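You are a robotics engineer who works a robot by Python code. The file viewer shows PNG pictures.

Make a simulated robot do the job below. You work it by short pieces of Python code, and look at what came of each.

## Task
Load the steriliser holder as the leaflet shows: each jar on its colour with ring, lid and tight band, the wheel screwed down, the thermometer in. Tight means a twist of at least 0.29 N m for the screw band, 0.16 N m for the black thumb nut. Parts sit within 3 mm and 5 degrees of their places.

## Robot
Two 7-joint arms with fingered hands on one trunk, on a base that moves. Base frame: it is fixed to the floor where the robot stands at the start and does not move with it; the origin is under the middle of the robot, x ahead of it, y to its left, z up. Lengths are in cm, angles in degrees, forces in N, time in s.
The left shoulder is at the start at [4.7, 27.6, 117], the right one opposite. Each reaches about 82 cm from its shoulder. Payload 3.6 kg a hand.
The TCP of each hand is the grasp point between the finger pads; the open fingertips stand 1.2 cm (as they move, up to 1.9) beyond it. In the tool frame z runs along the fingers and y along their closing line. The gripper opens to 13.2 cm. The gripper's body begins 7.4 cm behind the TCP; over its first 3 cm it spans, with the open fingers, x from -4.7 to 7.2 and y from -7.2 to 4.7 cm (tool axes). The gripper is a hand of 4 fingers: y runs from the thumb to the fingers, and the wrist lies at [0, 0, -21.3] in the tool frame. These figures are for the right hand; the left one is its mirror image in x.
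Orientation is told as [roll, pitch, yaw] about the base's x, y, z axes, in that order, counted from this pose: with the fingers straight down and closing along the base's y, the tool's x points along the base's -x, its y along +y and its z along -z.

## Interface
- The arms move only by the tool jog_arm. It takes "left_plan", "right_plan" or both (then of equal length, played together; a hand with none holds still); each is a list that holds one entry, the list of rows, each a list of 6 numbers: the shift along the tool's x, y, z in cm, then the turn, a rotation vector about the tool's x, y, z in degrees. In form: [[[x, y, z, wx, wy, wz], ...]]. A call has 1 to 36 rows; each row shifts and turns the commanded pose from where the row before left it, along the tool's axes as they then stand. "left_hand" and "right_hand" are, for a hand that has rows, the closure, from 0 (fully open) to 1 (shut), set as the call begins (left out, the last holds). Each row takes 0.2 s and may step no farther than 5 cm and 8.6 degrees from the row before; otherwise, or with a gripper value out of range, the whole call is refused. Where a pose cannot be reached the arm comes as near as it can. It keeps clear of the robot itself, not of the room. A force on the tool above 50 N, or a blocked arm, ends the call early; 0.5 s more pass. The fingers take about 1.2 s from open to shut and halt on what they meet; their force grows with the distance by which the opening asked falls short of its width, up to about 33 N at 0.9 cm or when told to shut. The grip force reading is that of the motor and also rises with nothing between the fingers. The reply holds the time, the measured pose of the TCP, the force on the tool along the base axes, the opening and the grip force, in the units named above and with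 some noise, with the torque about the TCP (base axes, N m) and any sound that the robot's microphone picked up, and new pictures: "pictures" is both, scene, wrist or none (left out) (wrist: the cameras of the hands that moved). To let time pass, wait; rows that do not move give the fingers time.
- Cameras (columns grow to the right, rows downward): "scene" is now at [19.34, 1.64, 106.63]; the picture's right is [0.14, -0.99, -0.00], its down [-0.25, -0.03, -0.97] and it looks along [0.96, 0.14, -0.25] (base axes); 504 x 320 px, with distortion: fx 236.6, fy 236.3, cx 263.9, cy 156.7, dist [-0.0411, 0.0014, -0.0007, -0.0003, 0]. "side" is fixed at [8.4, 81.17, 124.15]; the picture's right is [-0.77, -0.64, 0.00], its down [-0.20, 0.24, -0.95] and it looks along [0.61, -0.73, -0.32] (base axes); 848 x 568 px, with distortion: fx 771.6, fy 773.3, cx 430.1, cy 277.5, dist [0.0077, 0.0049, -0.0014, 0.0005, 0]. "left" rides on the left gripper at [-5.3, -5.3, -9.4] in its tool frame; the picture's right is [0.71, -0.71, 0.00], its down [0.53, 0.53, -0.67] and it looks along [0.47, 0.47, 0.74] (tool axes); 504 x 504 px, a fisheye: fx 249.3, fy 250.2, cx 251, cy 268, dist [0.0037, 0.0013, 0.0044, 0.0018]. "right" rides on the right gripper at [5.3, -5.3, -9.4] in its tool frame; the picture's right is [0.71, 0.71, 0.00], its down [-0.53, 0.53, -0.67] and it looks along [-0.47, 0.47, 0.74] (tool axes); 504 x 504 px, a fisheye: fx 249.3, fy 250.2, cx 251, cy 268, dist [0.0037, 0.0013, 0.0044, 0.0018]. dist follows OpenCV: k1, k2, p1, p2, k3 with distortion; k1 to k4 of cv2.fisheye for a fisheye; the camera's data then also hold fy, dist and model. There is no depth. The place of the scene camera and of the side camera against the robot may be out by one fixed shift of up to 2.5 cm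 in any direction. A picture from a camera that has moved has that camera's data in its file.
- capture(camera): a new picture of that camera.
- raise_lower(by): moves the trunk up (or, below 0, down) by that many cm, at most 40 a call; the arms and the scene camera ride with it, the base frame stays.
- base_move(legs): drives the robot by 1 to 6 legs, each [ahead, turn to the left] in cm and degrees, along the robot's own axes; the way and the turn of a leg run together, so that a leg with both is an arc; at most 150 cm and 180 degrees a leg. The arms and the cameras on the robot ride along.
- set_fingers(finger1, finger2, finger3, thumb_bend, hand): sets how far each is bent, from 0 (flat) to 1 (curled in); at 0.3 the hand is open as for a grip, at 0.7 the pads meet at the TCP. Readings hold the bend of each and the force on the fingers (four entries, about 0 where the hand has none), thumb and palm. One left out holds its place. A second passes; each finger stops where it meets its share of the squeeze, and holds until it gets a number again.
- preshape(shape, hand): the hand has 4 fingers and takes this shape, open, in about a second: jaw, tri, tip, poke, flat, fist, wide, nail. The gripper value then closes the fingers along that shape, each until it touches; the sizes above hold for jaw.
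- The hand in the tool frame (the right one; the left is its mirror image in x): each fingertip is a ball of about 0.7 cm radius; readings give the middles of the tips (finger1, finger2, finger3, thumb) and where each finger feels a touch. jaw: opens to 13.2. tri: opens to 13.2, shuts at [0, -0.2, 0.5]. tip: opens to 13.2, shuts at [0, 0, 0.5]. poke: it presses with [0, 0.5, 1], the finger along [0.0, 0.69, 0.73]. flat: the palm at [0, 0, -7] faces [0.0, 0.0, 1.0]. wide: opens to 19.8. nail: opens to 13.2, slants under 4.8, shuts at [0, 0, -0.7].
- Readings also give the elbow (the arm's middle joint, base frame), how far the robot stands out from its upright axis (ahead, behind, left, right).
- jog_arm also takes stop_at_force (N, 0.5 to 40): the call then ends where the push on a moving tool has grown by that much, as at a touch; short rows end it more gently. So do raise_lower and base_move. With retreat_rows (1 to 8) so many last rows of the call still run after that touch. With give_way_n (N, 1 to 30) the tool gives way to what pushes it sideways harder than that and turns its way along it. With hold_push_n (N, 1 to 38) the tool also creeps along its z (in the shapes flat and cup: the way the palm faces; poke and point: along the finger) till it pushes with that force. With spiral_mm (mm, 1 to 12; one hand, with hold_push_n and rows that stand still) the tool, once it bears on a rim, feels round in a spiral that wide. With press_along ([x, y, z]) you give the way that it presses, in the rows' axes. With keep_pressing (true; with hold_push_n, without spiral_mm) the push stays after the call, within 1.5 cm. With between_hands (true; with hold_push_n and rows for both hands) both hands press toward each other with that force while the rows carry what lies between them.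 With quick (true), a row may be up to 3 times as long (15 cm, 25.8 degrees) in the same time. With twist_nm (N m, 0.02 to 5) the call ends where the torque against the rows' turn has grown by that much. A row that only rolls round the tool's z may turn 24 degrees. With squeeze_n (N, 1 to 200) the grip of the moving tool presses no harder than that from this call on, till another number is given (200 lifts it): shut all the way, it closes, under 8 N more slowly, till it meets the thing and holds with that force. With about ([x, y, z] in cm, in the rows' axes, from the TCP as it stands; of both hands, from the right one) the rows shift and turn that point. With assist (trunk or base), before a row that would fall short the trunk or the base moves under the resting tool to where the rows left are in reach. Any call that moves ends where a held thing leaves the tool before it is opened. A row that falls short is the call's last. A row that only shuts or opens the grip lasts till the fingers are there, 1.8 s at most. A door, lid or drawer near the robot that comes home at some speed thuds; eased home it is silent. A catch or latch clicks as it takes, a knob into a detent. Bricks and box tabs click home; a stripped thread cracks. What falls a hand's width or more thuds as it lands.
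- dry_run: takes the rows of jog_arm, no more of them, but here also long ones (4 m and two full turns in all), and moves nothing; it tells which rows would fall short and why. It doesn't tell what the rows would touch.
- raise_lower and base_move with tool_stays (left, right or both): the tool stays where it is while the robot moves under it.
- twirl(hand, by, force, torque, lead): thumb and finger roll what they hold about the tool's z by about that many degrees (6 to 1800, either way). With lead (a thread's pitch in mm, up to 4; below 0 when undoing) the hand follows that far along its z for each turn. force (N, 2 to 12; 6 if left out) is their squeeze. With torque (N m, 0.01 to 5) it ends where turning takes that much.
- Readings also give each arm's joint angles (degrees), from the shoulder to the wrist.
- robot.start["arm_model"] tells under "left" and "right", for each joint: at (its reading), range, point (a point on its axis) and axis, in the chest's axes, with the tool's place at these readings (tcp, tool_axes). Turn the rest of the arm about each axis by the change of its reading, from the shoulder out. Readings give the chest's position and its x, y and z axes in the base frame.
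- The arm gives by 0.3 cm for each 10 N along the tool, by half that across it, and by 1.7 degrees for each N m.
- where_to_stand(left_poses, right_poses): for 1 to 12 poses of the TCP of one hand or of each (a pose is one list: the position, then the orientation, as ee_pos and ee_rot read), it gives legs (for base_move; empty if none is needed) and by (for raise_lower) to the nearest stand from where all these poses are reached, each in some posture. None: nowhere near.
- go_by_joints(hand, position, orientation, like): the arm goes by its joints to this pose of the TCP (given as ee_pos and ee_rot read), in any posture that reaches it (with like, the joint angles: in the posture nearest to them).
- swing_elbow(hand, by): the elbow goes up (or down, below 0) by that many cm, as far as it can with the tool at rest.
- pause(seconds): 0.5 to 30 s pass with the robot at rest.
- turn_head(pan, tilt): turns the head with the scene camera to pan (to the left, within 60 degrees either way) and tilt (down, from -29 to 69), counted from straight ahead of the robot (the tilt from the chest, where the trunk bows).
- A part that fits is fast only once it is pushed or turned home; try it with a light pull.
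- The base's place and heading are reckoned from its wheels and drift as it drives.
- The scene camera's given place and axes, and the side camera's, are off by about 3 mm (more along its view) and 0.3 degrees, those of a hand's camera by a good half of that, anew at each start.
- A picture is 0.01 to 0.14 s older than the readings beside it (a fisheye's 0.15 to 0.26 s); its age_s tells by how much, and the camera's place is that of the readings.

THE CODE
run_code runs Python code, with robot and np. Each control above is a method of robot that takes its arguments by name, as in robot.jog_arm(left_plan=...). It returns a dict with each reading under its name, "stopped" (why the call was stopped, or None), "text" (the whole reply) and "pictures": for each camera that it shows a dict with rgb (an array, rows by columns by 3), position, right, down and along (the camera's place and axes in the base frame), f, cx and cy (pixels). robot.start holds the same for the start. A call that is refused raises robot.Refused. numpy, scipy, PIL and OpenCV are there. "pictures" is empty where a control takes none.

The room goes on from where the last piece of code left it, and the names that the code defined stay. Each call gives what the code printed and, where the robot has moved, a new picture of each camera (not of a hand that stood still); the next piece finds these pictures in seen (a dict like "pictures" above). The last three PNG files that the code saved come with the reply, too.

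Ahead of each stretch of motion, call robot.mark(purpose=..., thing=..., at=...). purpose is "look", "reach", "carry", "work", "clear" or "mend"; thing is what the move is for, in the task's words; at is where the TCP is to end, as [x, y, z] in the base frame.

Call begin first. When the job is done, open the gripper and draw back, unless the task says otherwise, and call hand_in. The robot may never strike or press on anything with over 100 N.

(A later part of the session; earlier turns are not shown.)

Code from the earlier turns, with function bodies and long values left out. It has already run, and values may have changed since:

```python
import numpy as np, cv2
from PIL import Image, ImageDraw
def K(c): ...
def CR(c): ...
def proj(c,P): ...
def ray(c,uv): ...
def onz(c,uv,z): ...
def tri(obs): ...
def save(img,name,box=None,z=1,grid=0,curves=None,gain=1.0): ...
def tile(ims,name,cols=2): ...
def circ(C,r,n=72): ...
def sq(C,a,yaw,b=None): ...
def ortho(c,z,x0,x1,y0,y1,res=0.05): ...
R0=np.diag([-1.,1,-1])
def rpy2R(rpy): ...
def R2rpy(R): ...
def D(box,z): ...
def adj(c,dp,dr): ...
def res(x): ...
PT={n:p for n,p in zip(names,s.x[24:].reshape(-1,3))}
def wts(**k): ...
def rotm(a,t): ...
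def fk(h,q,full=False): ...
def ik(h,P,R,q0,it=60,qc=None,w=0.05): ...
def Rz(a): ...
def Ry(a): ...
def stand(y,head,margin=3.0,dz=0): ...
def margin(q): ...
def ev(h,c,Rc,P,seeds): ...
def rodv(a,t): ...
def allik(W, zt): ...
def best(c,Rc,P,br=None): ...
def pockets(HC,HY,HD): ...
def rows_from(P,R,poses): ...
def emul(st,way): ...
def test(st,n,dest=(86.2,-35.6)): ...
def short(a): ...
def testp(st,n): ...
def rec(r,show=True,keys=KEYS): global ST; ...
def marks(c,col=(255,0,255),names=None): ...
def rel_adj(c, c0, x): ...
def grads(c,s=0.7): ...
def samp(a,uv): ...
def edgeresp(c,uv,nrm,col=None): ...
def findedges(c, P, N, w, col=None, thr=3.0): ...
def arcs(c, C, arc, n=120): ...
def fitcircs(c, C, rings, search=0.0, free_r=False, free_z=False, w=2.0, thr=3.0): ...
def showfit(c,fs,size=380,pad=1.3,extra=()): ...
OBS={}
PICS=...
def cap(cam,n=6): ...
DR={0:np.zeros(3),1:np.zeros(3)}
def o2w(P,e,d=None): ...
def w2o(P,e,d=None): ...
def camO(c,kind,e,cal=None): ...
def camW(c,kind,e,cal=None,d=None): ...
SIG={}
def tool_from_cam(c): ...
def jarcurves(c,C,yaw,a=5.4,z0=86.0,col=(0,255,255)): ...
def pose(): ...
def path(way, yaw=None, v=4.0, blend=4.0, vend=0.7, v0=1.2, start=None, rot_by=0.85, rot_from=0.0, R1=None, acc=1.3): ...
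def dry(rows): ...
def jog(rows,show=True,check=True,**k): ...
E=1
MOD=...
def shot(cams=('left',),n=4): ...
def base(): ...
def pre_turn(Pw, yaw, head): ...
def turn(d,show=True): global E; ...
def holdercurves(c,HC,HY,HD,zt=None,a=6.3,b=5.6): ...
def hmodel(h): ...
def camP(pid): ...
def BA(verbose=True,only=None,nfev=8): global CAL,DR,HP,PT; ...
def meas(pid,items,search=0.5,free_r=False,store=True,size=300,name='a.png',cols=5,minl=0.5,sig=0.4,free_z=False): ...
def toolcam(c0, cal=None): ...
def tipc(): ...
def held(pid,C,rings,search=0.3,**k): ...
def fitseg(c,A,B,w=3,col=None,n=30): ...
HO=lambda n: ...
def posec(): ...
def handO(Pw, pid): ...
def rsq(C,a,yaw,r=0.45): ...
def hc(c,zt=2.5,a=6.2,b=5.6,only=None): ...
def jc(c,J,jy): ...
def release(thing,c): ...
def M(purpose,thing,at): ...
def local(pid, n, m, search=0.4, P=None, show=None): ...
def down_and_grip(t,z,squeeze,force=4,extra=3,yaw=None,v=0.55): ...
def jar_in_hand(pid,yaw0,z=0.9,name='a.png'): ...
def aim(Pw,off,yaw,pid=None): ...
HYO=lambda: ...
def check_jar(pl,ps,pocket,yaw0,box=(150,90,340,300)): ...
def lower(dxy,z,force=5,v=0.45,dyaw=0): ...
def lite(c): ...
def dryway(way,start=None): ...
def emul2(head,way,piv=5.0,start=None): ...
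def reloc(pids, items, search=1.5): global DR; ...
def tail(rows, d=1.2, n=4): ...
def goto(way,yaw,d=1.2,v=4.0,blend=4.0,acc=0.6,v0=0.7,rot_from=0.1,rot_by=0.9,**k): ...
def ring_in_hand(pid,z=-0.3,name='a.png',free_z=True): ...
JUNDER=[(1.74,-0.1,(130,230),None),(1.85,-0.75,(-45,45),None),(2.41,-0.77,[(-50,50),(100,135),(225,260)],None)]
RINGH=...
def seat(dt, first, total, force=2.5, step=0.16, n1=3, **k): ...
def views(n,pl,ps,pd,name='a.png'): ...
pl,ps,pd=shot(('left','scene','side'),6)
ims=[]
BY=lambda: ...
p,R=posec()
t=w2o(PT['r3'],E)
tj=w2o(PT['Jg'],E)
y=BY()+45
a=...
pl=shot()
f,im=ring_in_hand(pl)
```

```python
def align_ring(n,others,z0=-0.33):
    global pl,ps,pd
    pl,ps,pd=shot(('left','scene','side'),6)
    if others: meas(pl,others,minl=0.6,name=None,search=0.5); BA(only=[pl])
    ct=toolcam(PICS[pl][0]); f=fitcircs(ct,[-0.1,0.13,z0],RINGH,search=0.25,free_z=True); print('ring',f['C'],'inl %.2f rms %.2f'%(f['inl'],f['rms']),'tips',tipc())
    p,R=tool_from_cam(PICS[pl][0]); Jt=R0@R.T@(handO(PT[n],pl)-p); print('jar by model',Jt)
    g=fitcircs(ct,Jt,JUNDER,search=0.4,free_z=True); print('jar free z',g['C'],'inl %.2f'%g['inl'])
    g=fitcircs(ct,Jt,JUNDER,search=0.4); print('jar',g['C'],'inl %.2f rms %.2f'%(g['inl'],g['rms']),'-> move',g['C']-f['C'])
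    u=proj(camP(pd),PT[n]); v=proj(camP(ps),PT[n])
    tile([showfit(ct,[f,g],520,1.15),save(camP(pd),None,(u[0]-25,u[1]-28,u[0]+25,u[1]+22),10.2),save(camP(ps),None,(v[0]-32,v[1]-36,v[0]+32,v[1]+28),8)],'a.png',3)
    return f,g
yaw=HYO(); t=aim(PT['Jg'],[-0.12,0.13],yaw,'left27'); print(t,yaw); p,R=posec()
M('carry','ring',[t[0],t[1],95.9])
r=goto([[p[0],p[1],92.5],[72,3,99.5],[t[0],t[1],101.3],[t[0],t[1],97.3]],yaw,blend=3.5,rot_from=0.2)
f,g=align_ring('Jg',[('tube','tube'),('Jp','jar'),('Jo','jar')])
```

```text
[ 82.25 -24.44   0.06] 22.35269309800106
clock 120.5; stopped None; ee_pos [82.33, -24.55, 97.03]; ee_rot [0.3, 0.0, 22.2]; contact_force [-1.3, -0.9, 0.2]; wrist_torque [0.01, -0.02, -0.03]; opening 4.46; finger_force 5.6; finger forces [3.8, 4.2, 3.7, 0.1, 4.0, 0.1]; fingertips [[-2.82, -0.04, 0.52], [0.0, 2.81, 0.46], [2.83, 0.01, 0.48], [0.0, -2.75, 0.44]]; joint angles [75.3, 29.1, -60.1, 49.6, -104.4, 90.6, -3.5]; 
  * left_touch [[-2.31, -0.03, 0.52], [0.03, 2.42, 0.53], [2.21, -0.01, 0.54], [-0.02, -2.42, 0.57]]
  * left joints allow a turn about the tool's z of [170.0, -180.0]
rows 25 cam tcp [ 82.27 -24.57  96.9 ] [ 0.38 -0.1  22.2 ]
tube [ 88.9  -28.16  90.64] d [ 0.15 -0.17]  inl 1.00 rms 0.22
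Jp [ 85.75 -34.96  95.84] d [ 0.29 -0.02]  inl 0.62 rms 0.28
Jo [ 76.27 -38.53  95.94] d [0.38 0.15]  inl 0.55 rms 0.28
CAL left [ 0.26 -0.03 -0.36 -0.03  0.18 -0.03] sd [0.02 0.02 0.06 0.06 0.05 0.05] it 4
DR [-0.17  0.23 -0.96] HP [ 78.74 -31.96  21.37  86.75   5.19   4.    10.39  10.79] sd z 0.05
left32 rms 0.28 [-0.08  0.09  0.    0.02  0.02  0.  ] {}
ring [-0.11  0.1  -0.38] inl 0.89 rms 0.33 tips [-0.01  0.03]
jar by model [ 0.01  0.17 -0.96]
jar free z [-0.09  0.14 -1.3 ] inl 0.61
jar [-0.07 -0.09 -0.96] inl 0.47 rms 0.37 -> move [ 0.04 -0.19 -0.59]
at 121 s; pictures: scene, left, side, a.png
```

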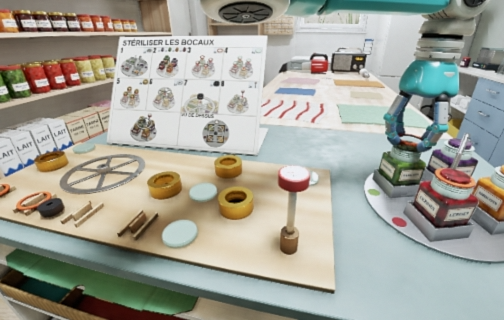

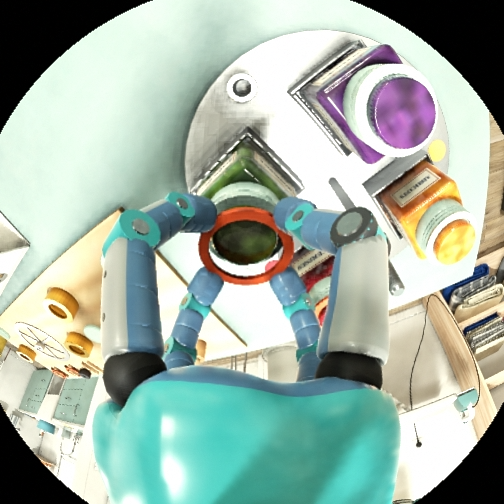

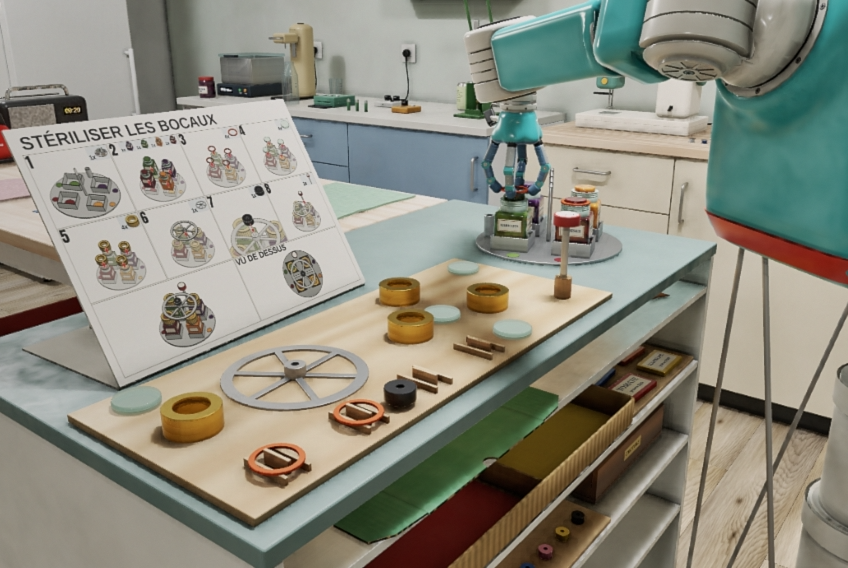

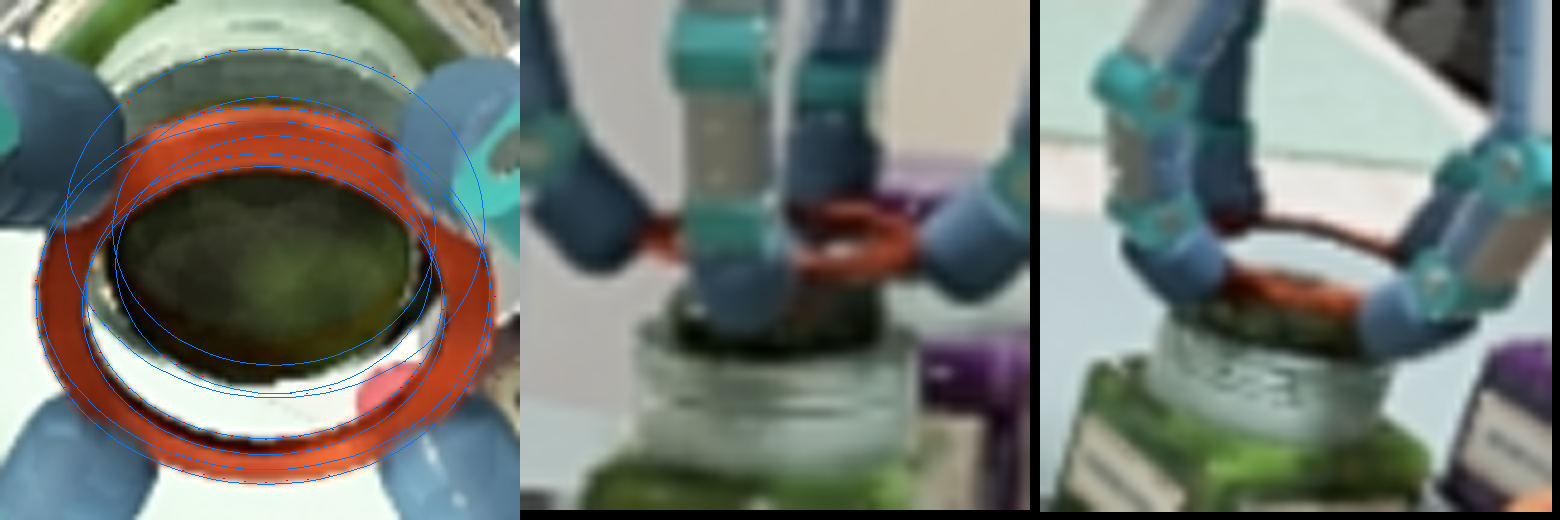

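```python
def fitz(c,C,rings,zs=(-0.45,-0.3,-0.15,0,0.15,0.3),search=0.3):
    best=None
    for dz in zs:
        g=fitcircs(c,np.array(C)+[0,0,dz],rings,search=search,free_z=True)
        sc=g['inl']-0.3*g['rms']
        if best is None or sc>best[0]: best=(sc,g)
    return best[1]
for k in ['Jp','Jo']: OBS[pl].pop(k,None)
ct=toolcam(PICS[pl][0]); g=fitz(ct,[0,0.1,-1.1],JUNDER); print(g['C'],g['inl'],g['rms'])
d=g['C']-f['C']; print(d)
if np.linalg.norm(d[:2])<0.15:
    r=seat(d[:2]*0.7,0.33,1.3)
    pl,ps,pd=shot(('left','scene','side'),4); views('Jg',pl,ps,pd)
```

```text
[-0.07  0.21 -1.38] 0.7459016393442623 0.32983175483861116
[ 0.04  0.11 -1.  ]
clock 122.8; stopped None; ee_pos [82.26, -24.49, 95.9]; ee_rot [0.3, 0.0, 22.1]; contact_force [0.6, -0.4, 0.7]; wrist_torque [0.02, 0.01, 0.02]; opening 4.43; finger_force 4.8; finger forces [4.3, 4.3, 4.3, 0.0, 4.0, 0.0]; fingertips [[-2.82, -0.04, 0.52], [0.0, 2.81, 0.46], [2.83, 0.01, 0.48], [0.0, -2.75, 0.44]]; joint angles [74.3, 28.8, -60.5, 49.3, -104.8, 89.4, -3.7]; 
  * left_touch [[-2.46, -0.04, 0.45], [-0.02, 2.32, 0.52], [2.33, -0.02, 0.51], [0.02, -2.4, 0.54]]
  * left joints allow a turn about the tool's z of [170.0, -180.0]
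cam tcp [ 82.11 -24.46  95.71] [ 0.5   0.02 22.11] moved (tool level) [-0.11  0.16 -1.19]
at 123 s; pictures: scene, left, side, a.png
```

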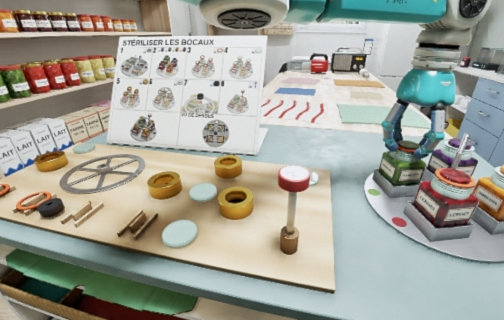

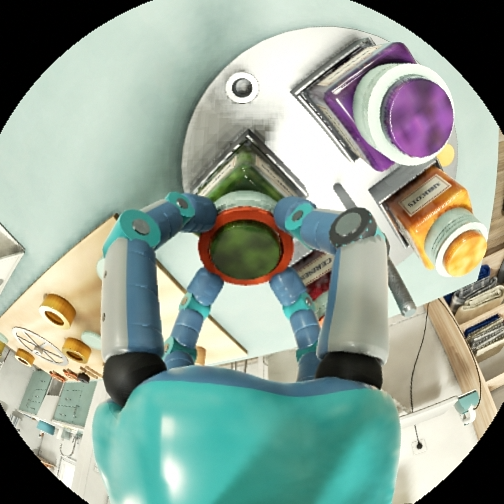

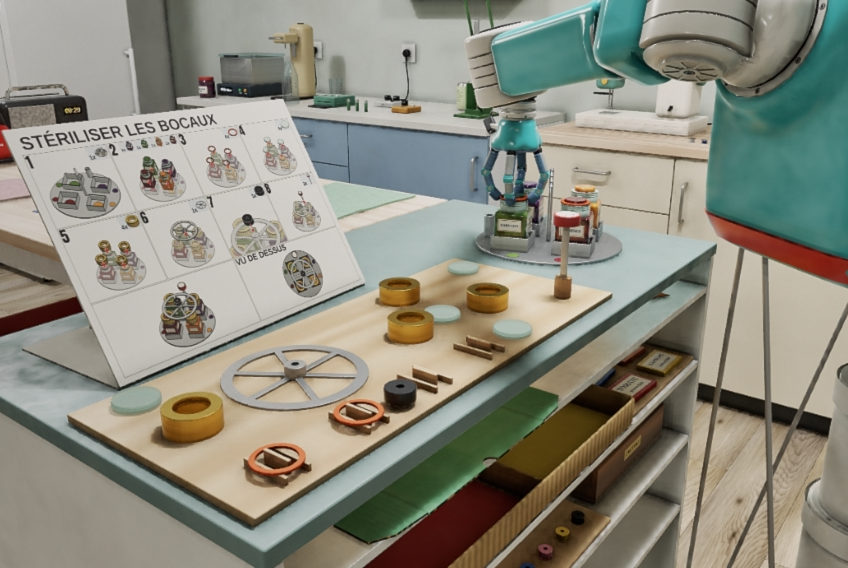

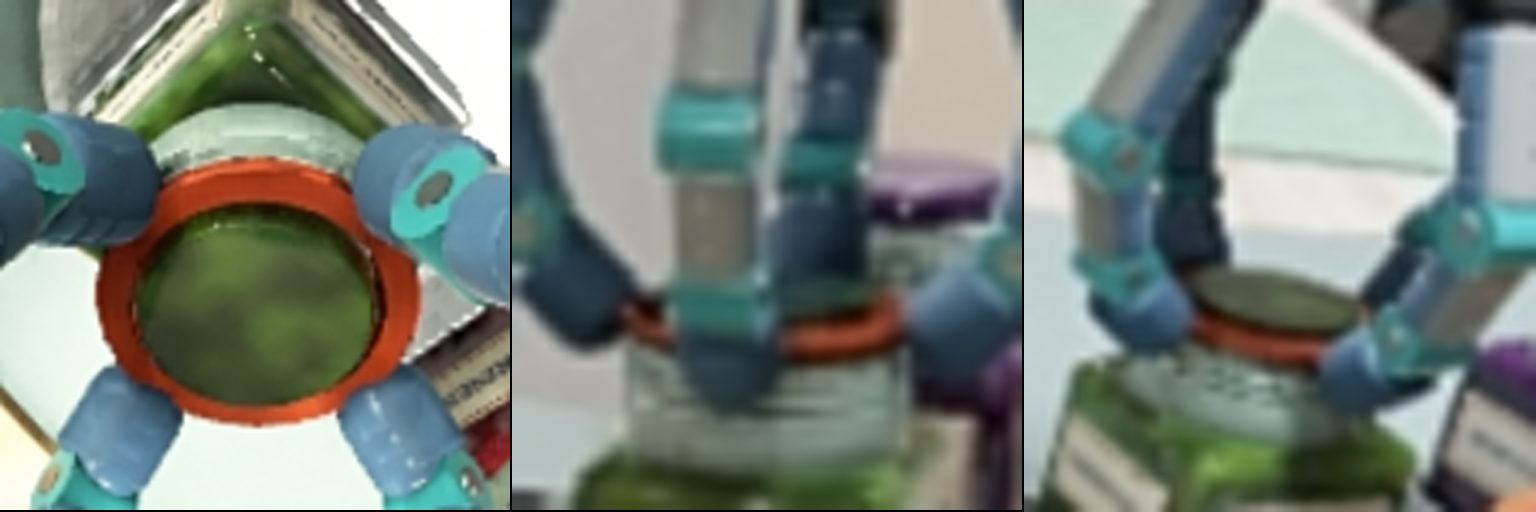

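```python
r=release('ring',0.54)
pl,ps,pd=shot(('left','scene','side'),4); views('Jg',pl,ps,pd)
O=lambda n: w2o(PT[n],E)
def rel_after(head,w,piv=6.5):
    b=base(); pv=np.r_[b[:2]+piv*np.array([np.cos(np.radians(b[2])),np.sin(np.radians(b[2]))]),0]
    return [*(Rz(head-b[2])@(np.array(w[:3],float)-pv)+pv),w[3]+head-b[2]]
p,R=posec(); y=BY()+45; r2=O('r2'); r1=O('r1')
for head in [-45,-48,-51,-54]:
    pre=[[p[0],p[1],101,22],[70,10,99,40],[r2[0],r2[1],93,y],[r2[0],r2[1],88.3,y],[r2[0],r2[1],92,y],[72,15,100,40]]
    way=[rel_after(head,w) for w in pre]+[[*O('Jo')[:2],101.5,22],[*O('Jo')[:2],95.6,22],[*O('Jo')[:2],101.5,22],[76,5,101,35],[r1[0]+2,r1[1]-2,94,y],[r1[0],r1[1],88.3,y],[r1[0]+1,r1[1],92,y],[76,10,100,35],[*O('Jp')[:2],101,22],[*O('Jp')[:2],95.6,22]]
    print(head,short(emul2(head,way,6.5)))
```

```text
opened 123.9 6.01 [0.0, 0.1, 0.0, 0.0, 0.1, 0.1] [0.7, 0.0, 0.5] [[-3.59, 0.0, 0.44], [0.0, 3.75, 0.56], [3.7, 0.04, 0.51], [0.09, -3.75, 0.6]]
-45 ok
-48 ok
-51 ok
-54 ok
at 124 s; pictures: scene, left, side, a.png
```

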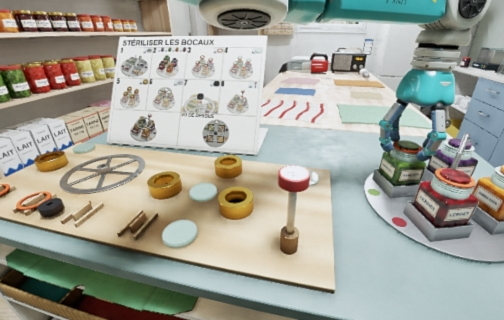

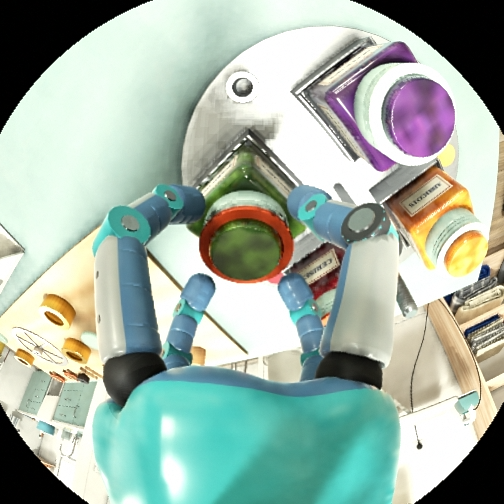

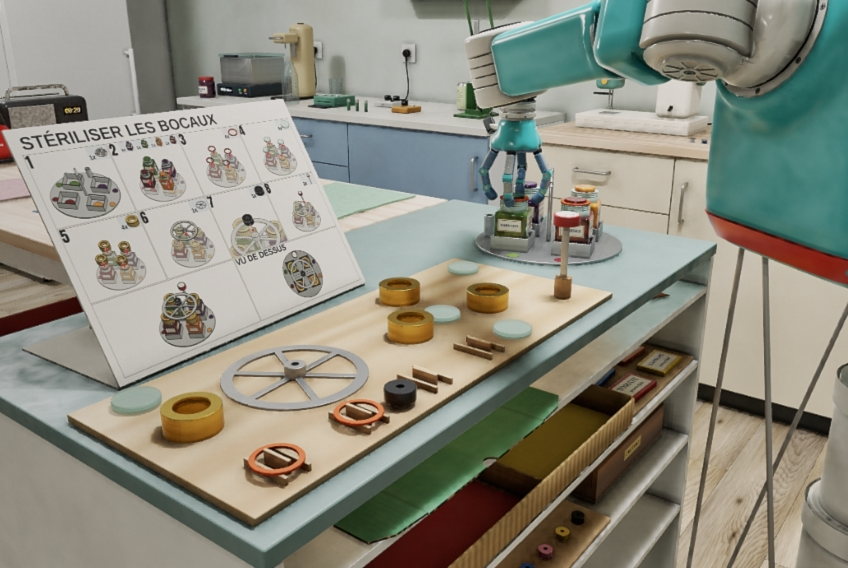

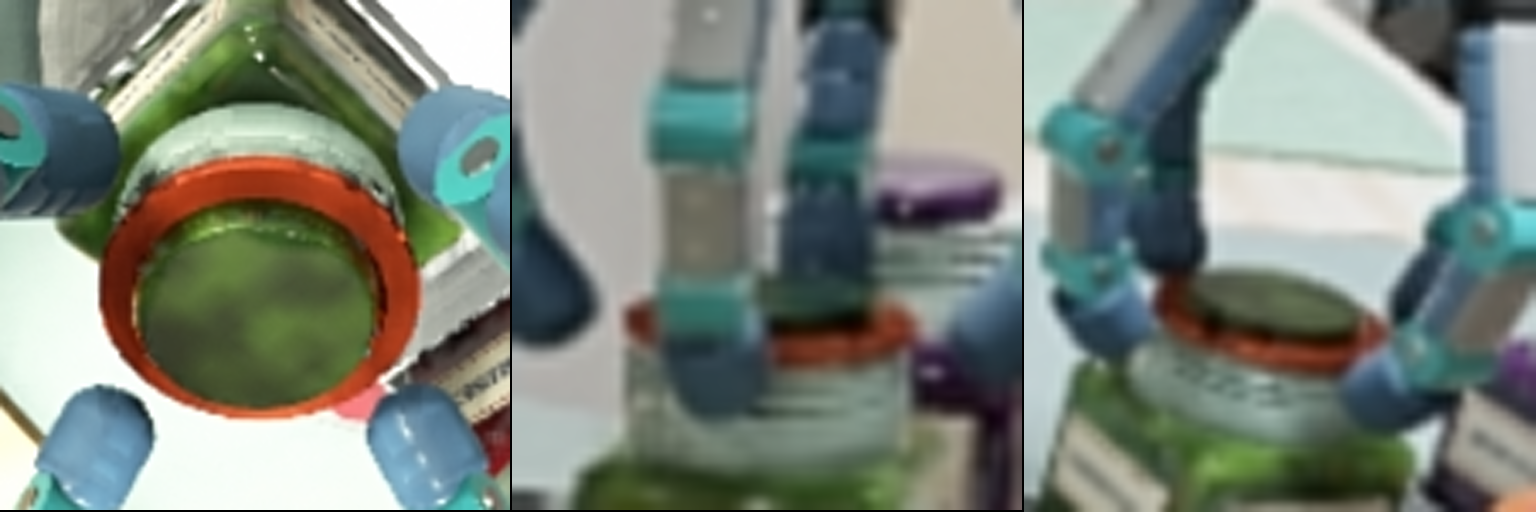

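```python
p,R=posec(); t=O('r2'); y=BY()+45
M('reach','ring',[t[0],t[1],88.35])
r=goto([[p[0],p[1],101],[70,10,99],[t[0],t[1],95],[t[0],t[1],90.7]],y,rot_from=0.25,rot_by=0.85)
pl=shot(); f=local(pl,'r2','ring',search=0.4,show='b.png'); OBS[pl]={'r2':f['uv']}; SIG[(pl,'r2')]=0.5
g=fitcircs(camO(*PICS[pl]),f['C'],MOD['ring'],free_z=True); print(g['C'],g['inl'])
if f['inl']>0.7 and np.linalg.norm(f['C'][:2]-t[:2])<0.6:
    r=down_and_grip(f['C'],88.40,5,force=3,v=0.4,extra=4)
    pl=shot(); f,im=ring_in_hand(pl); im.save('a.png')
```

```text
clock 129.8; stopped None; ee_pos [57.43, 36.02, 90.45]; ee_rot [0.1, 0.3, 49.3]; contact_force [-0.8, -0.1, 0.6]; wrist_torque [0.01, 0.04, 0.0]; opening 6.04; finger_force 0.0; finger forces [0.0, 0.1, 0.0, 0.1, 0.0, 0.0]; fingertips [[-3.71, 0.0, 0.5], [0.0, 3.75, 0.56], [3.7, 0.04, 0.51], [0.09, -3.75, 0.6]]; joint angles [15.5, 127.9, -91.6, 124.6, -74.0, 13.7, -21.9]; 
  * left joints allow a turn about the tool's z of [150.0, -330.0]
rows 27 cam tcp [57.41 36.07 90.39] [ 0.12  0.28 49.24]
local r2 [57.8  35.96 88.  ] inl 0.75
[57.73 35.95 87.88] 0.8009259259259259
clock 131.4; stopped None; ee_pos [57.94, 35.73, 88.37]; ee_rot [-0.1, 0.0, 49.3]; contact_force [-0.2, -0.4, 0.1]; wrist_torque [0.02, 0.01, 0.0]; opening 6.04; finger_force 0.0; finger forces [0.0, 0.1, 0.0, 0.0, 0.0, 0.0]; fingertips [[-3.71, 0.0, 0.5], [0.0, 3.75, 0.56], [3.7, 0.04, 0.51], [0.09, -3.75, 0.6]]; joint angles [11.1, 123.7, -88.1, 122.8, -83.8, 11.6, -11.0]; 
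  * left joints allow a turn about the tool's z of [160.0, -330.0]
clock 133.1; stopped None; ee_pos [57.91, 35.86, 88.38]; ee_rot [-0.2, 0.0, 49.3]; contact_force [0.7, -0.4, 1.5]; wrist_torque [-0.01, -0.02, -0.01]; opening 4.24; finger_force 5.0; finger forces [4.4, 4.4, 4.0, 0.0, 5.4, 0.0]; fingertips [[-3.16, 0.06, 0.5], [0.03, 3.08, 0.53], [2.66, -0.05, 0.54], [0.05, -2.49, 0.44]]; joint angles [11.2, 123.8, -88.1, 122.9, -83.8, 11.6, -11.1]; 
  * left_mean force [0.14, 0.06, 0.43]
  * left_touch [[-2.65, -0.13, 0.52], [0.16, 2.69, 0.53], [2.04, -0.04, 0.54], [-0.12, -2.08, 0.61]]
  * right_mean force [-0.09, 0.02, -0.06]
  * left joints allow a turn about the tool's z of [160.0, -330.0]
cam tcp [57.9  35.78 88.46]
tips [0.25 0.29] cam [ 0.13  0.41 -0.36] inl 0.67 rms 0.34
at 133 s; pictures: scene, left, side, b.png, a.png
```

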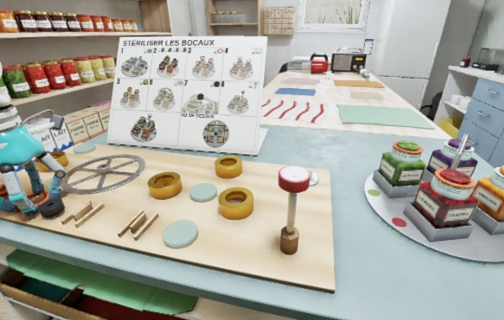

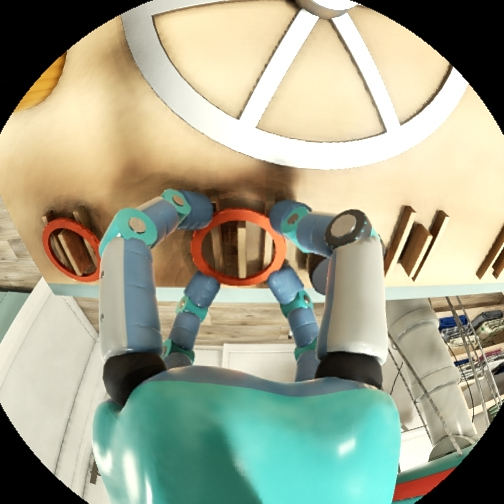

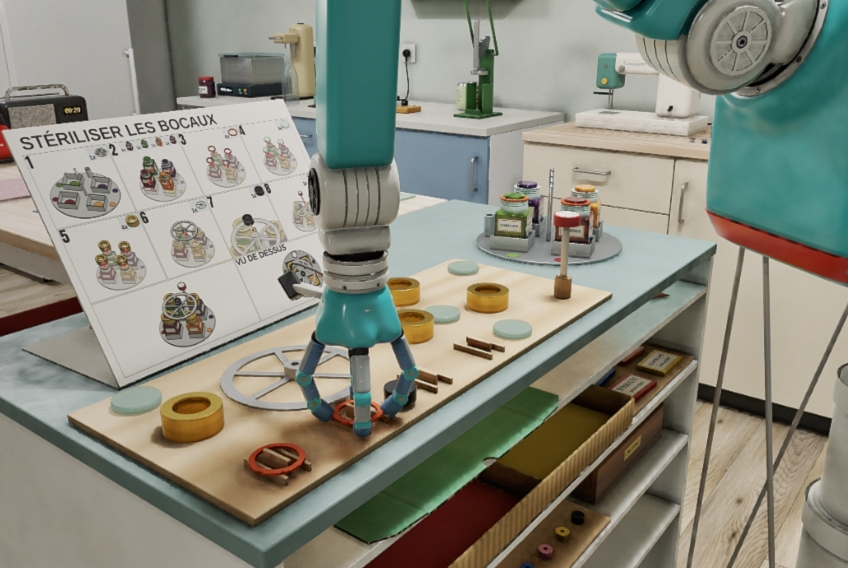

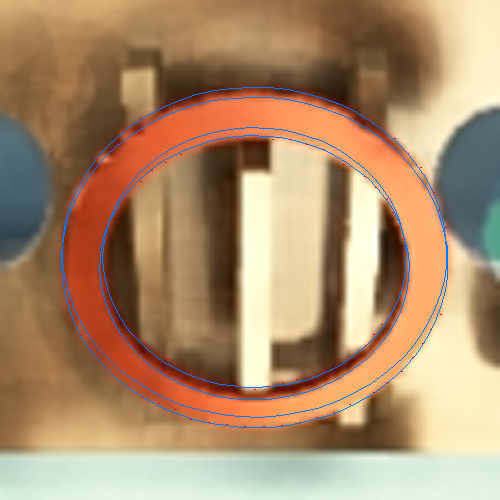

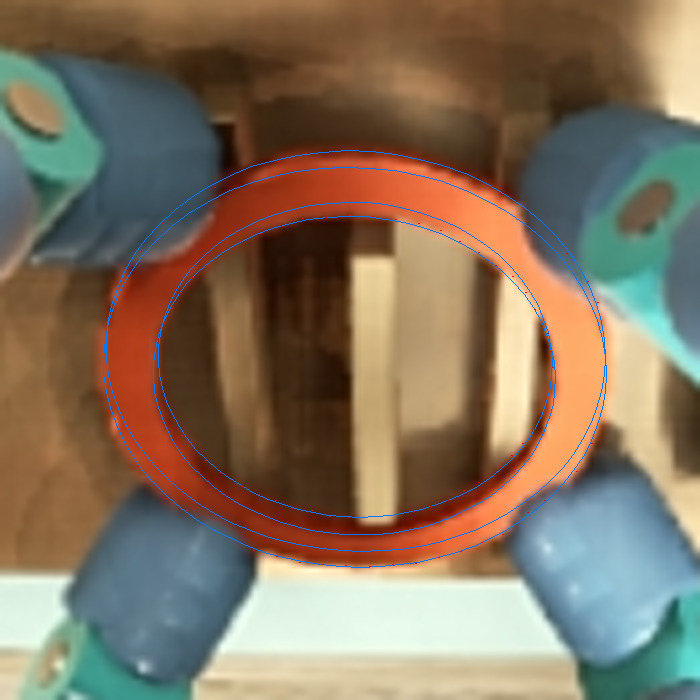

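```python
def pre_turn(Pw,yaw,head,piv=6.5):
    b=base(); d=head-b[2]; B=np.r_[b[:2]+piv*np.array([np.cos(np.radians(b[2])),np.sin(np.radians(b[2]))]),0]
    return Rz(-d)@(np.asarray(Pw,float)-B)+B, yaw-d, d
t=O('Jo'); Pp,yp,d=pre_turn([t[0],t[1],102.6],HYO(),-50); print(Pp,yp,d); p,R=posec()
M('carry','ring',[t[0],t[1],95.9])
r=goto([[p[0],p[1],92.5],[71,14,100],Pp],yp,d=0,blend=3.5,rot_from=0.2)
if r['stopped'] is None and r['left_finger_force']>3:
    r=turn(d)
    pl,ps=shot(('left','scene'),5)
    reloc([ps,pl],[[('bB','band'),('bC','band'),('bD','band'),('dr','dot'),('dg','dot')],[('Jp','jar'),('dp','dot'),('do','dot'),('tube','tube')]],search=1.2)
```

```text
[ 81.46 -20.83 102.6 ] 40.62653874954853 -18.3
clock 138.0; stopped None; ee_pos [81.63, -20.8, 102.71]; ee_rot [-0.3, 0.2, 40.6]; contact_force [0.9, -0.4, -0.1]; wrist_torque [-0.02, 0.01, 0.0]; opening 4.16; finger_force 5.3; finger forces [4.1, 4.6, 3.9, 0.0, 5.3, 0.0]; fingertips [[-3.16, 0.06, 0.5], [0.03, 3.08, 0.53], [2.66, -0.05, 0.54], [0.05, -2.49, 0.44]]; joint angles [73.8, 39.2, -54.8, 65.8, -102.9, 97.8, 20.2]; 
  * left_touch [[-2.67, 0.05, 0.54], [0.06, 2.74, 0.54], [2.11, 0.0, 0.54], [0.01, -2.08, 0.54]]
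  * left joints allow a turn about the tool's z of [190.0, -160.0]
rows 22 cam tcp [ 81.67 -20.61 102.79] [-0.18  0.16 40.67]
clock 140.0; stopped None; ee_pos [76.52, -38.66, 102.96]; ee_rot [-0.3, 0.1, 22.0]; contact_force [-0.1, 0.4, -0.2]; wrist_torque [0.0, -0.01, -0.04]; opening 4.02; finger_force 4.8; finger forces [4.3, 4.4, 4.4, 0.0, 4.9, 0.0]; fingertips [[-3.16, 0.06, 0.5], [-0.01, 3.18, 0.56], [2.46, -0.06, 0.58], [0.05, -2.49, 0.44]]; joint angles [73.8, 39.3, -54.8, 66.0, -102.9, 97.8, 20.3]; 
  * left_touch [[-2.7, -0.01, 0.57], [0.04, 2.68, 0.59], [2.14, 0.01, 0.48], [-0.01, -2.2, 0.54]]
base [ 21.61  -9.16 -50.3 ]
scene37 [[-0.07, 0.06, 0.9], [0.04, 0.14, 0.91], [0.07, 0.05, 0.96], [0.21, 0.08, 1.0], [0.2, 0.14, 1.0]]
bB [68.45 16.4  89.35] d [-0.  0.]  inl 0.90 rms 0.20
bC [78.12  8.03 89.37] d [0. 0.]  inl 0.91 rms 0.23
bD [67.37  2.   89.35] d [-0.  0.]  inl 0.96 rms 0.20
dr [ 71.44 -23.67  86.74] d [-0. -0.]  inl 1.00 rms 0.17
dg [ 78.88 -20.7   86.75] d [-0. -0.]  inl 1.00 rms 0.28
left37 [[0.02, 0.35, 0.86], [0.2, 0.56, 1.0], [0.21, 0.51, 1.0], [0.1, 0.54, 1.0]]
Jp [ 85.69 -34.45  95.94] d [0. 0.]  inl 0.87 rms 0.33
dp [ 86.44 -39.63  86.77] d [0. 0.]  inl 1.00 rms 0.10
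do [ 79.02 -42.59  86.75] d [ 0. -0.]  inl 1.00 rms 0.16
tube [ 88.89 -27.49  90.64] d [0. 0.]  inl 1.00 rms 0.09
at 140 s; pictures: scene, right, left, side, sc.png, le.png
```

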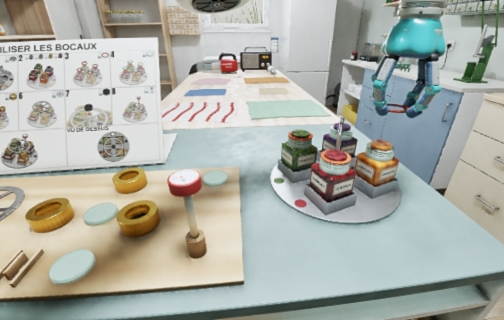

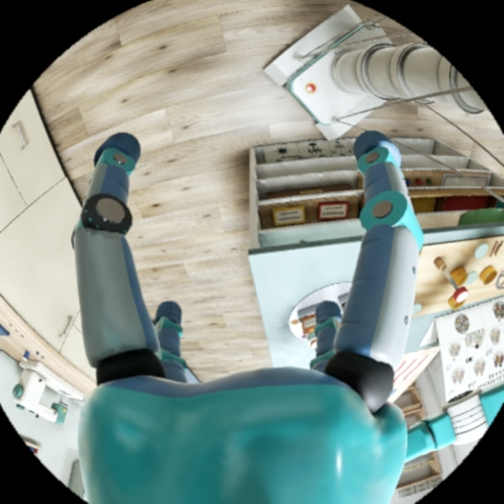

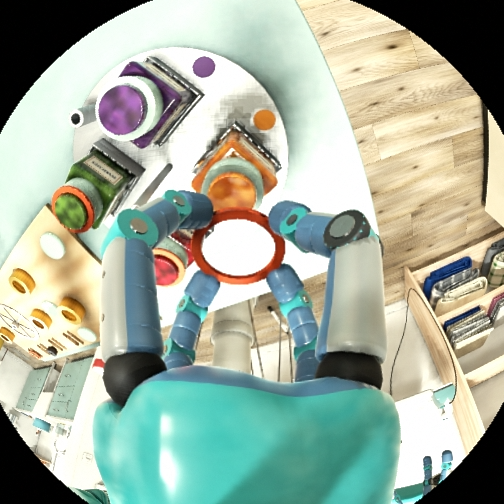

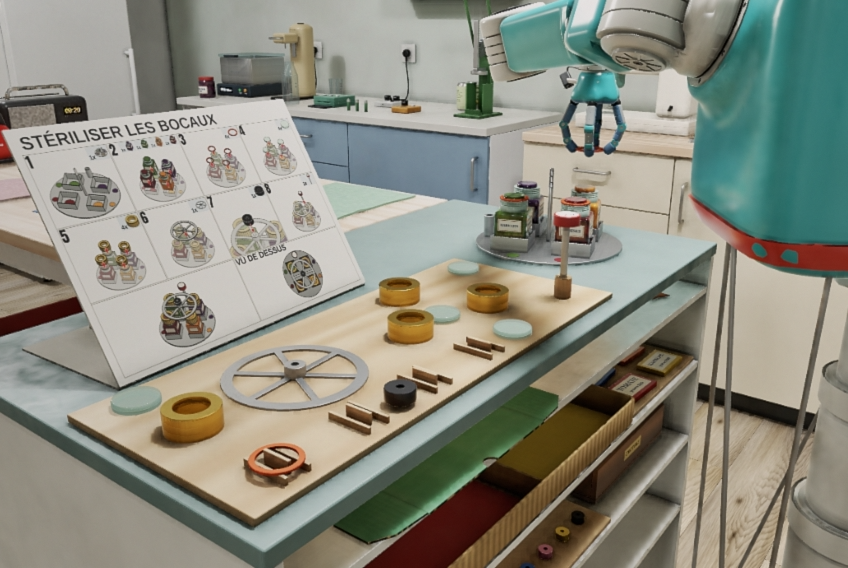

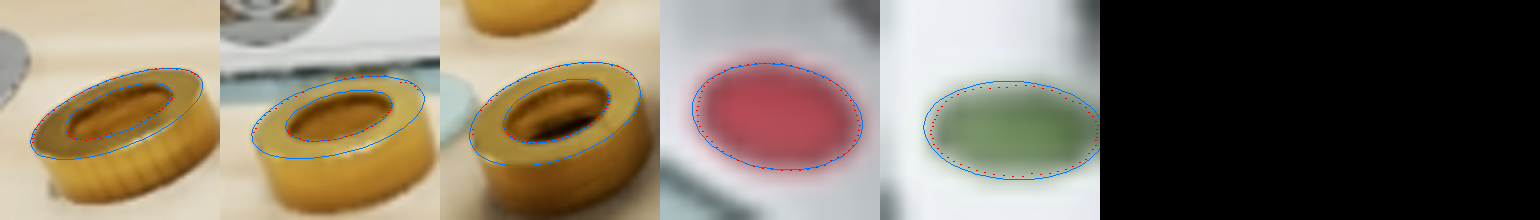

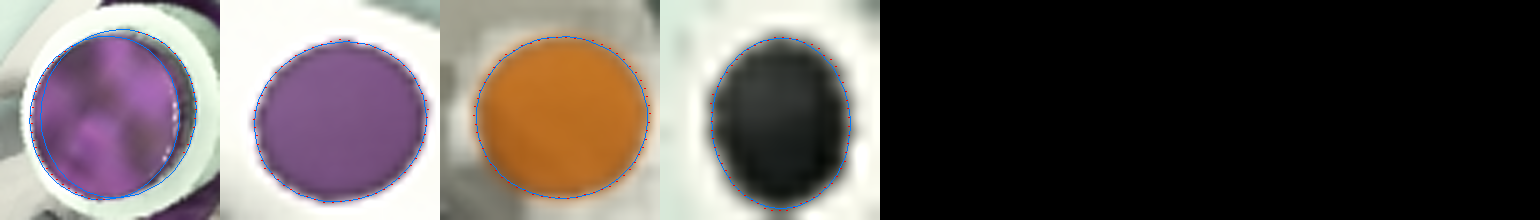

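```python
BA(only=[pl,ps])
g=local(pl,'Jo','jar',search=0.4); ct=toolcam(PICS[pl][0]); f=fitcircs(ct,[0.13,0.4,-0.36],RINGH,search=0.25,free_z=True); print(f['C'],f['inl'],tipc()); print(handO(PT['Jo'],pl))
def align_ring(n,z0=-0.36,c0=None):
    global pl,ps,pd
    pl,ps,pd=shot(('left','scene','side'),6)
    ct=toolcam(PICS[pl][0]); f=fitcircs(ct,np.r_[tipc()+[-0.12,0.1],z0],RINGH,search=0.25,free_z=True); print('ring',f['C'],'inl %.2f rms %.2f'%(f['inl'],f['rms']),'tips',tipc())
    p,R=tool_from_cam(PICS[pl][0]); Jt=R0@R.T@(handO(PT[n],pl)-p); print('jar by model',Jt)
    g=fitz(ct,Jt,JUNDER); print('jar',g['C'],'inl %.2f rms %.2f'%(g['inl'],g['rms']),'-> move',g['C']-f['C'])
    u=proj(camP(pd),PT[n]); v=proj(camP(ps),PT[n])
    tile([showfit(ct,[f,g],520,1.15),save(camP(pd),None,(u[0]-25,u[1]-28,u[0]+25,u[1]+22),10.2),save(camP(ps),None,(v[0]-32,v[1]-36,v[0]+32,v[1]+28),8)],'a.png',3)
    return f,g
yaw=R2rpy(posec()[1])[2]; t=g['C']-Rz(yaw)@np.r_[f['C'][:2],0]
r=goto([[t[0],t[1],100.3],[t[0],t[1],97.25]],yaw,v=1.5,blend=1.2)
f,g=align_ring('Jo')
```

```text
CAL left [ 0.26 -0.02 -0.34 -0.03  0.19 -0.01] sd [0.02 0.02 0.06 0.06 0.05 0.05] it 4
DR [-0.22  0.2  -1.29] HP [ 78.7  -31.93  21.38  86.75   5.19   3.99  10.38  10.78] sd z 0.05
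scene37 rms 0.19 [-0.04  0.1   0.    0.03  0.01  0.05] {}
left37 rms 0.17 [ 0.04 -0.1   0.   -0.03 -0.01 -0.01] {}
local Jo [ 76.46 -37.67  95.93] inl 0.62
[ 0.16  0.41 -0.45] 0.8518518518518519 [0.35 0.34]
[ 76.71 -37.56  95.93]
clock 142.1; stopped None; ee_pos [76.5, -38.29, 97.3]; ee_rot [-0.3, 0.1, 22.0]; contact_force [0.5, -0.7, 0.0]; wrist_torque [0.02, 0.0, 0.01]; opening 4.08; finger_force 4.8; finger forces [3.9, 4.4, 3.9, 0.1, 4.9, 0.1]; fingertips [[-3.16, 0.06, 0.5], [-0.01, 3.18, 0.56], [2.62, 0.04, 0.51], [0.05, -2.49, 0.44]]; joint angles [69.1, 38.2, -56.9, 65.8, -105.3, 92.4, 19.9]; 
  * left_touch [[-2.62, 0.04, 0.48], [0.05, 2.74, 0.65], [2.11, 0.01, 0.53], [-0.03, -2.06, 0.51]]
  * left joints allow a turn about the tool's z of [190.0, -170.0]
rows 8 cam tcp [ 76.43 -38.3   97.21] [-0.23  0.22 22.13]
ring [ 0.16  0.41 -0.44] inl 0.87 rms 0.29 tips [0.27 0.34]
jar by model [ 0.54  0.48 -1.28]
jar [ 0.48  0.55 -1.41] inl 0.70 rms 0.37 -> move [ 0.32  0.14 -0.98]
at 142 s; pictures: scene, left, side, a.png
```

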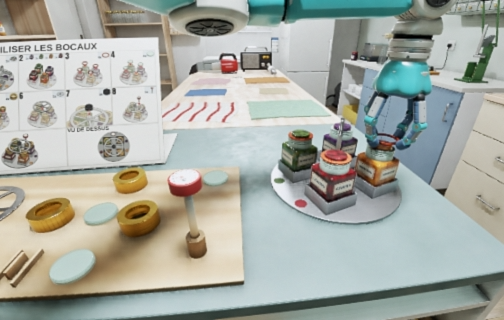

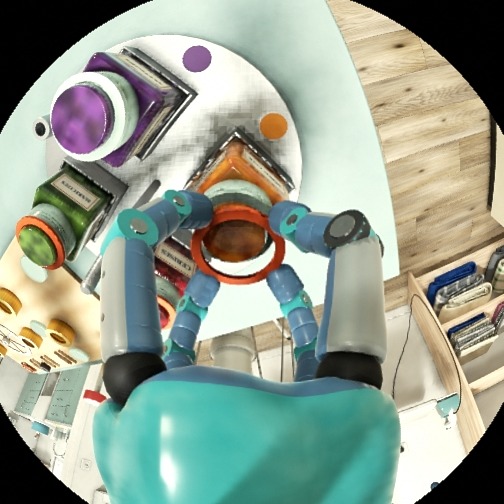

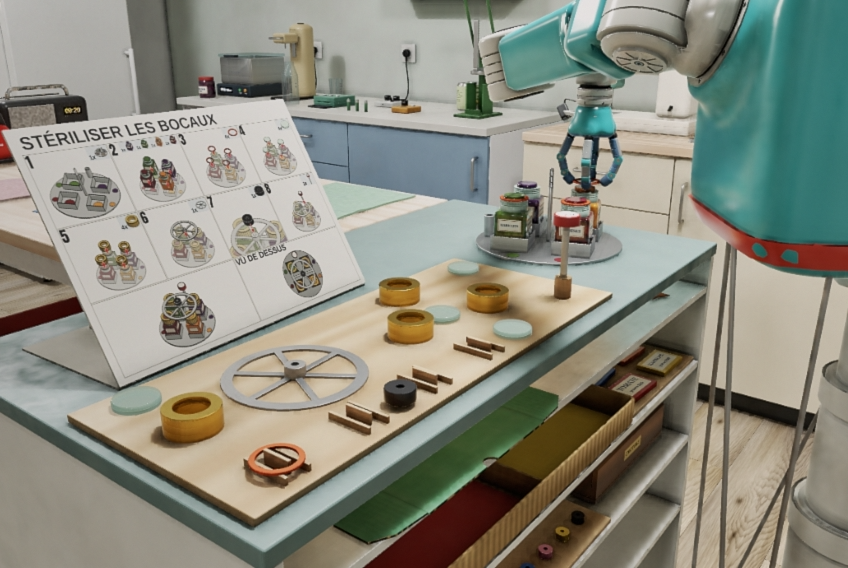

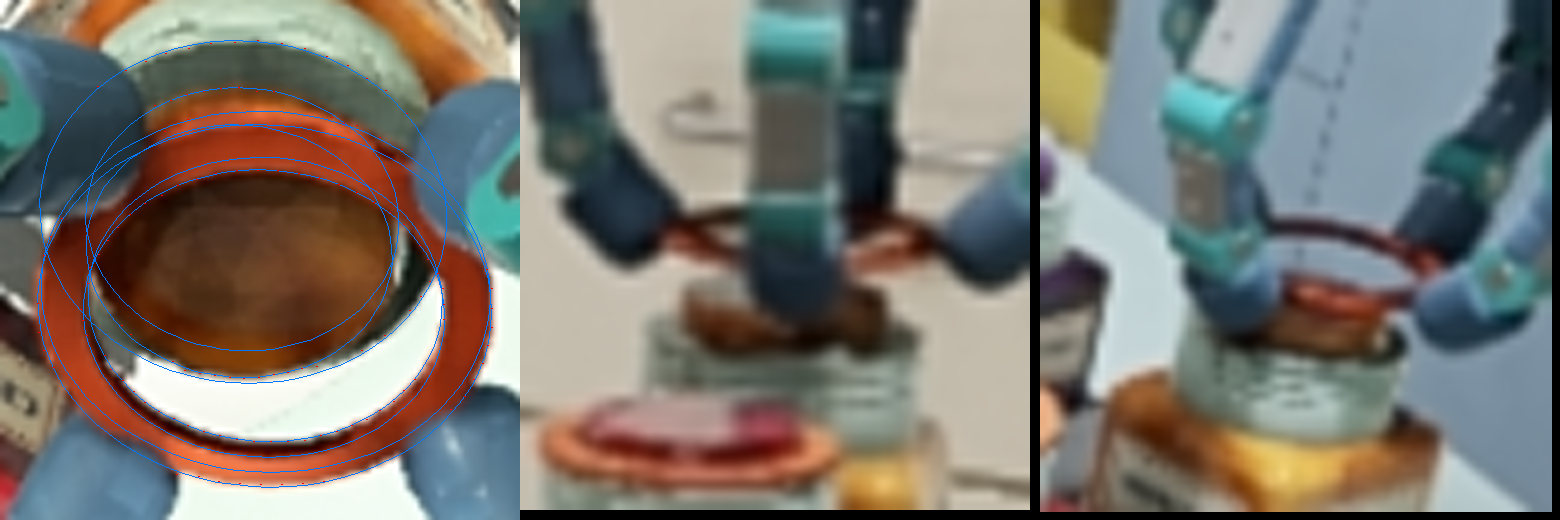

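```python
r=seat([0.30,0.14],0.33,1.28)
pl,ps,pd=shot(('left','scene','side'),4); views('Jo',pl,ps,pd)
```

```text
clock 144.4; stopped None; ee_pos [76.74, -38.07, 96.05]; ee_rot [0.2, -0.1, 22.0]; contact_force [-0.7, -0.5, 0.8]; wrist_torque [0.01, 0.03, 0.0]; opening 4.04; finger_force 5.1; finger forces [3.8, 4.5, 4.1, 0.0, 5.1, 0.0]; fingertips [[-3.16, 0.06, 0.5], [0.04, 3.1, 0.49], [2.62, 0.04, 0.51], [0.05, -2.49, 0.44]]; joint angles [68.2, 38.0, -57.4, 65.2, -105.6, 91.6, 19.2]; 
  * left_touch [[-2.6, 0.03, 0.52], [-0.03, 2.68, 0.53], [2.22, -0.05, 0.51], [-0.01, -2.09, 0.53]]
  * left joints allow a turn about the tool's z of [190.0, -160.0]
cam tcp [ 76.76 -37.96  96.11] [ 0.25 -0.08 21.93] moved (tool level) [ 0.44  0.19 -1.1 ]
at 144 s; pictures: scene, left, side, a.png
```

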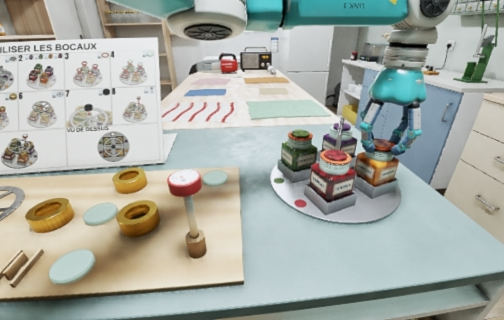

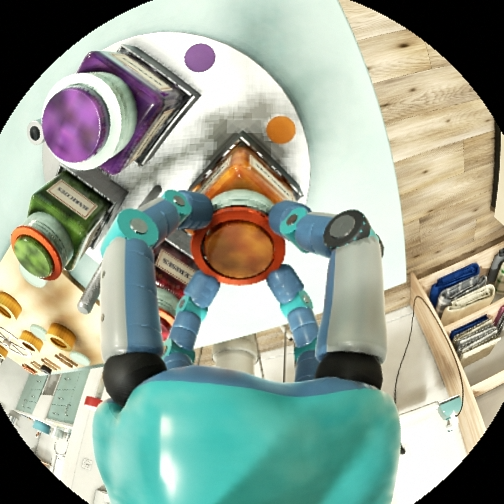

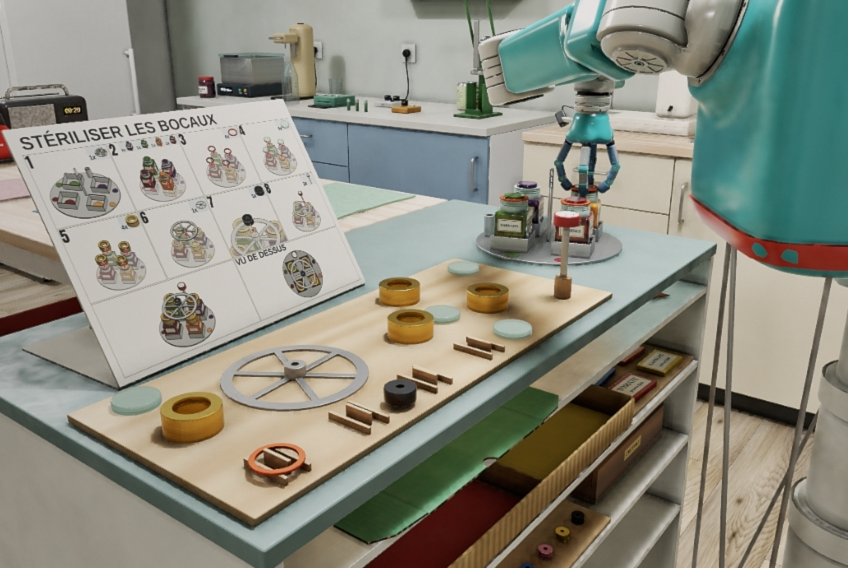

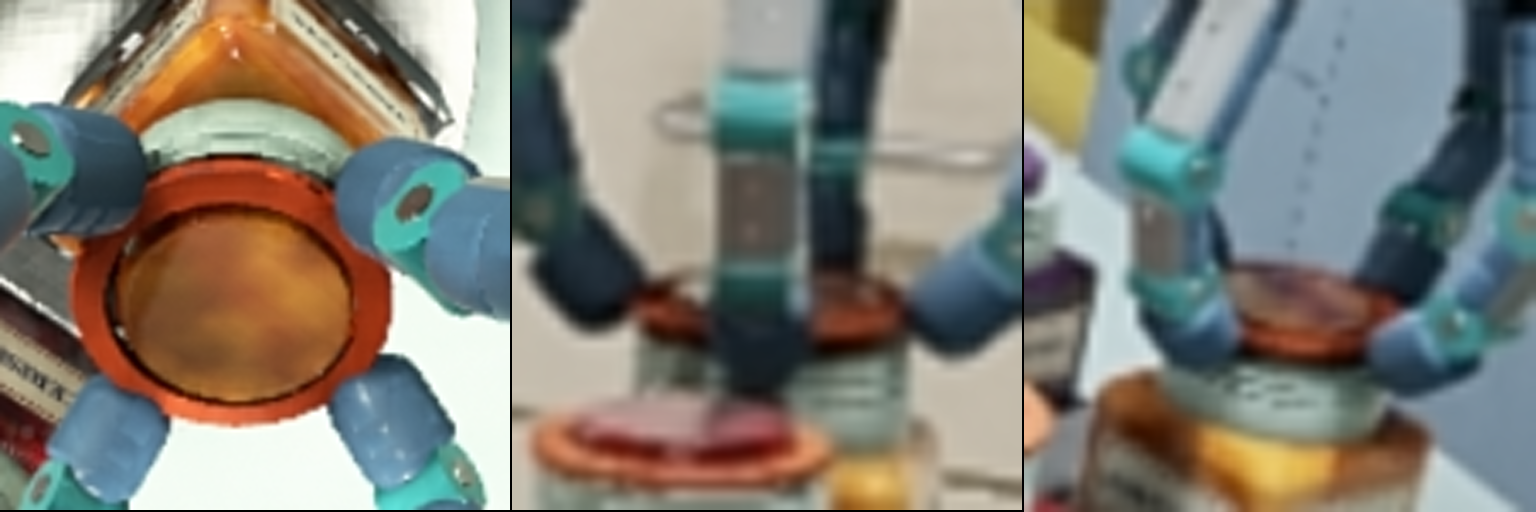

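```python
r=release('ring',0.52)
pl,ps,pd=shot(('left','scene','side'),4); views('Jo',pl,ps,pd)
p,R=posec(); r1=O('r1'); jp=O('Jp'); print(r1,jp)
for y in [BY(),BY()+45,BY()+90]:
  for via in [(76,5),(72,10),(80,10)]:
    way=[[p[0],p[1],101.5,22],[*via,101,(22+y)/2],[r1[0]+1,r1[1]-1,94,y],[r1[0],r1[1],88.3,y],[r1[0],r1[1],92,y],[*via,100,(22+y)/2],[*jp[:2],101.5,22],[*jp[:2],95.6,22]]
    print(round(y),via,short(dryway(way)))
```

```text
opened 145.6 6.18 [0.0, 0.1, 0.1, 0.1, 0.0, 0.0] [-0.1, -1.2, 0.2] [[-3.9, -0.01, 0.52], [0.01, 3.93, 0.63], [3.83, 0.01, 0.59], [0.01, -3.75, 0.62]]
[56.58 46.76 88.  ] [ 86.27 -33.68  95.93]
5 (76, 5) ok
5 (72, 10) ok
5 (80, 10) row 3, 4, 5, 6, 7, 8 joint 2, 3 at it 4.6
50 (76, 5) ok
50 (72, 10) ok
50 (80, 10) row 3, 7, 8 joint 2, 3 at it 4.6
95 (76, 5) ok
95 (72, 10) ok
95 (80, 10) row 3, 7, 8 joint 2, 3 at it 4.6
at 146 s; pictures: scene, left, side, a.png
```

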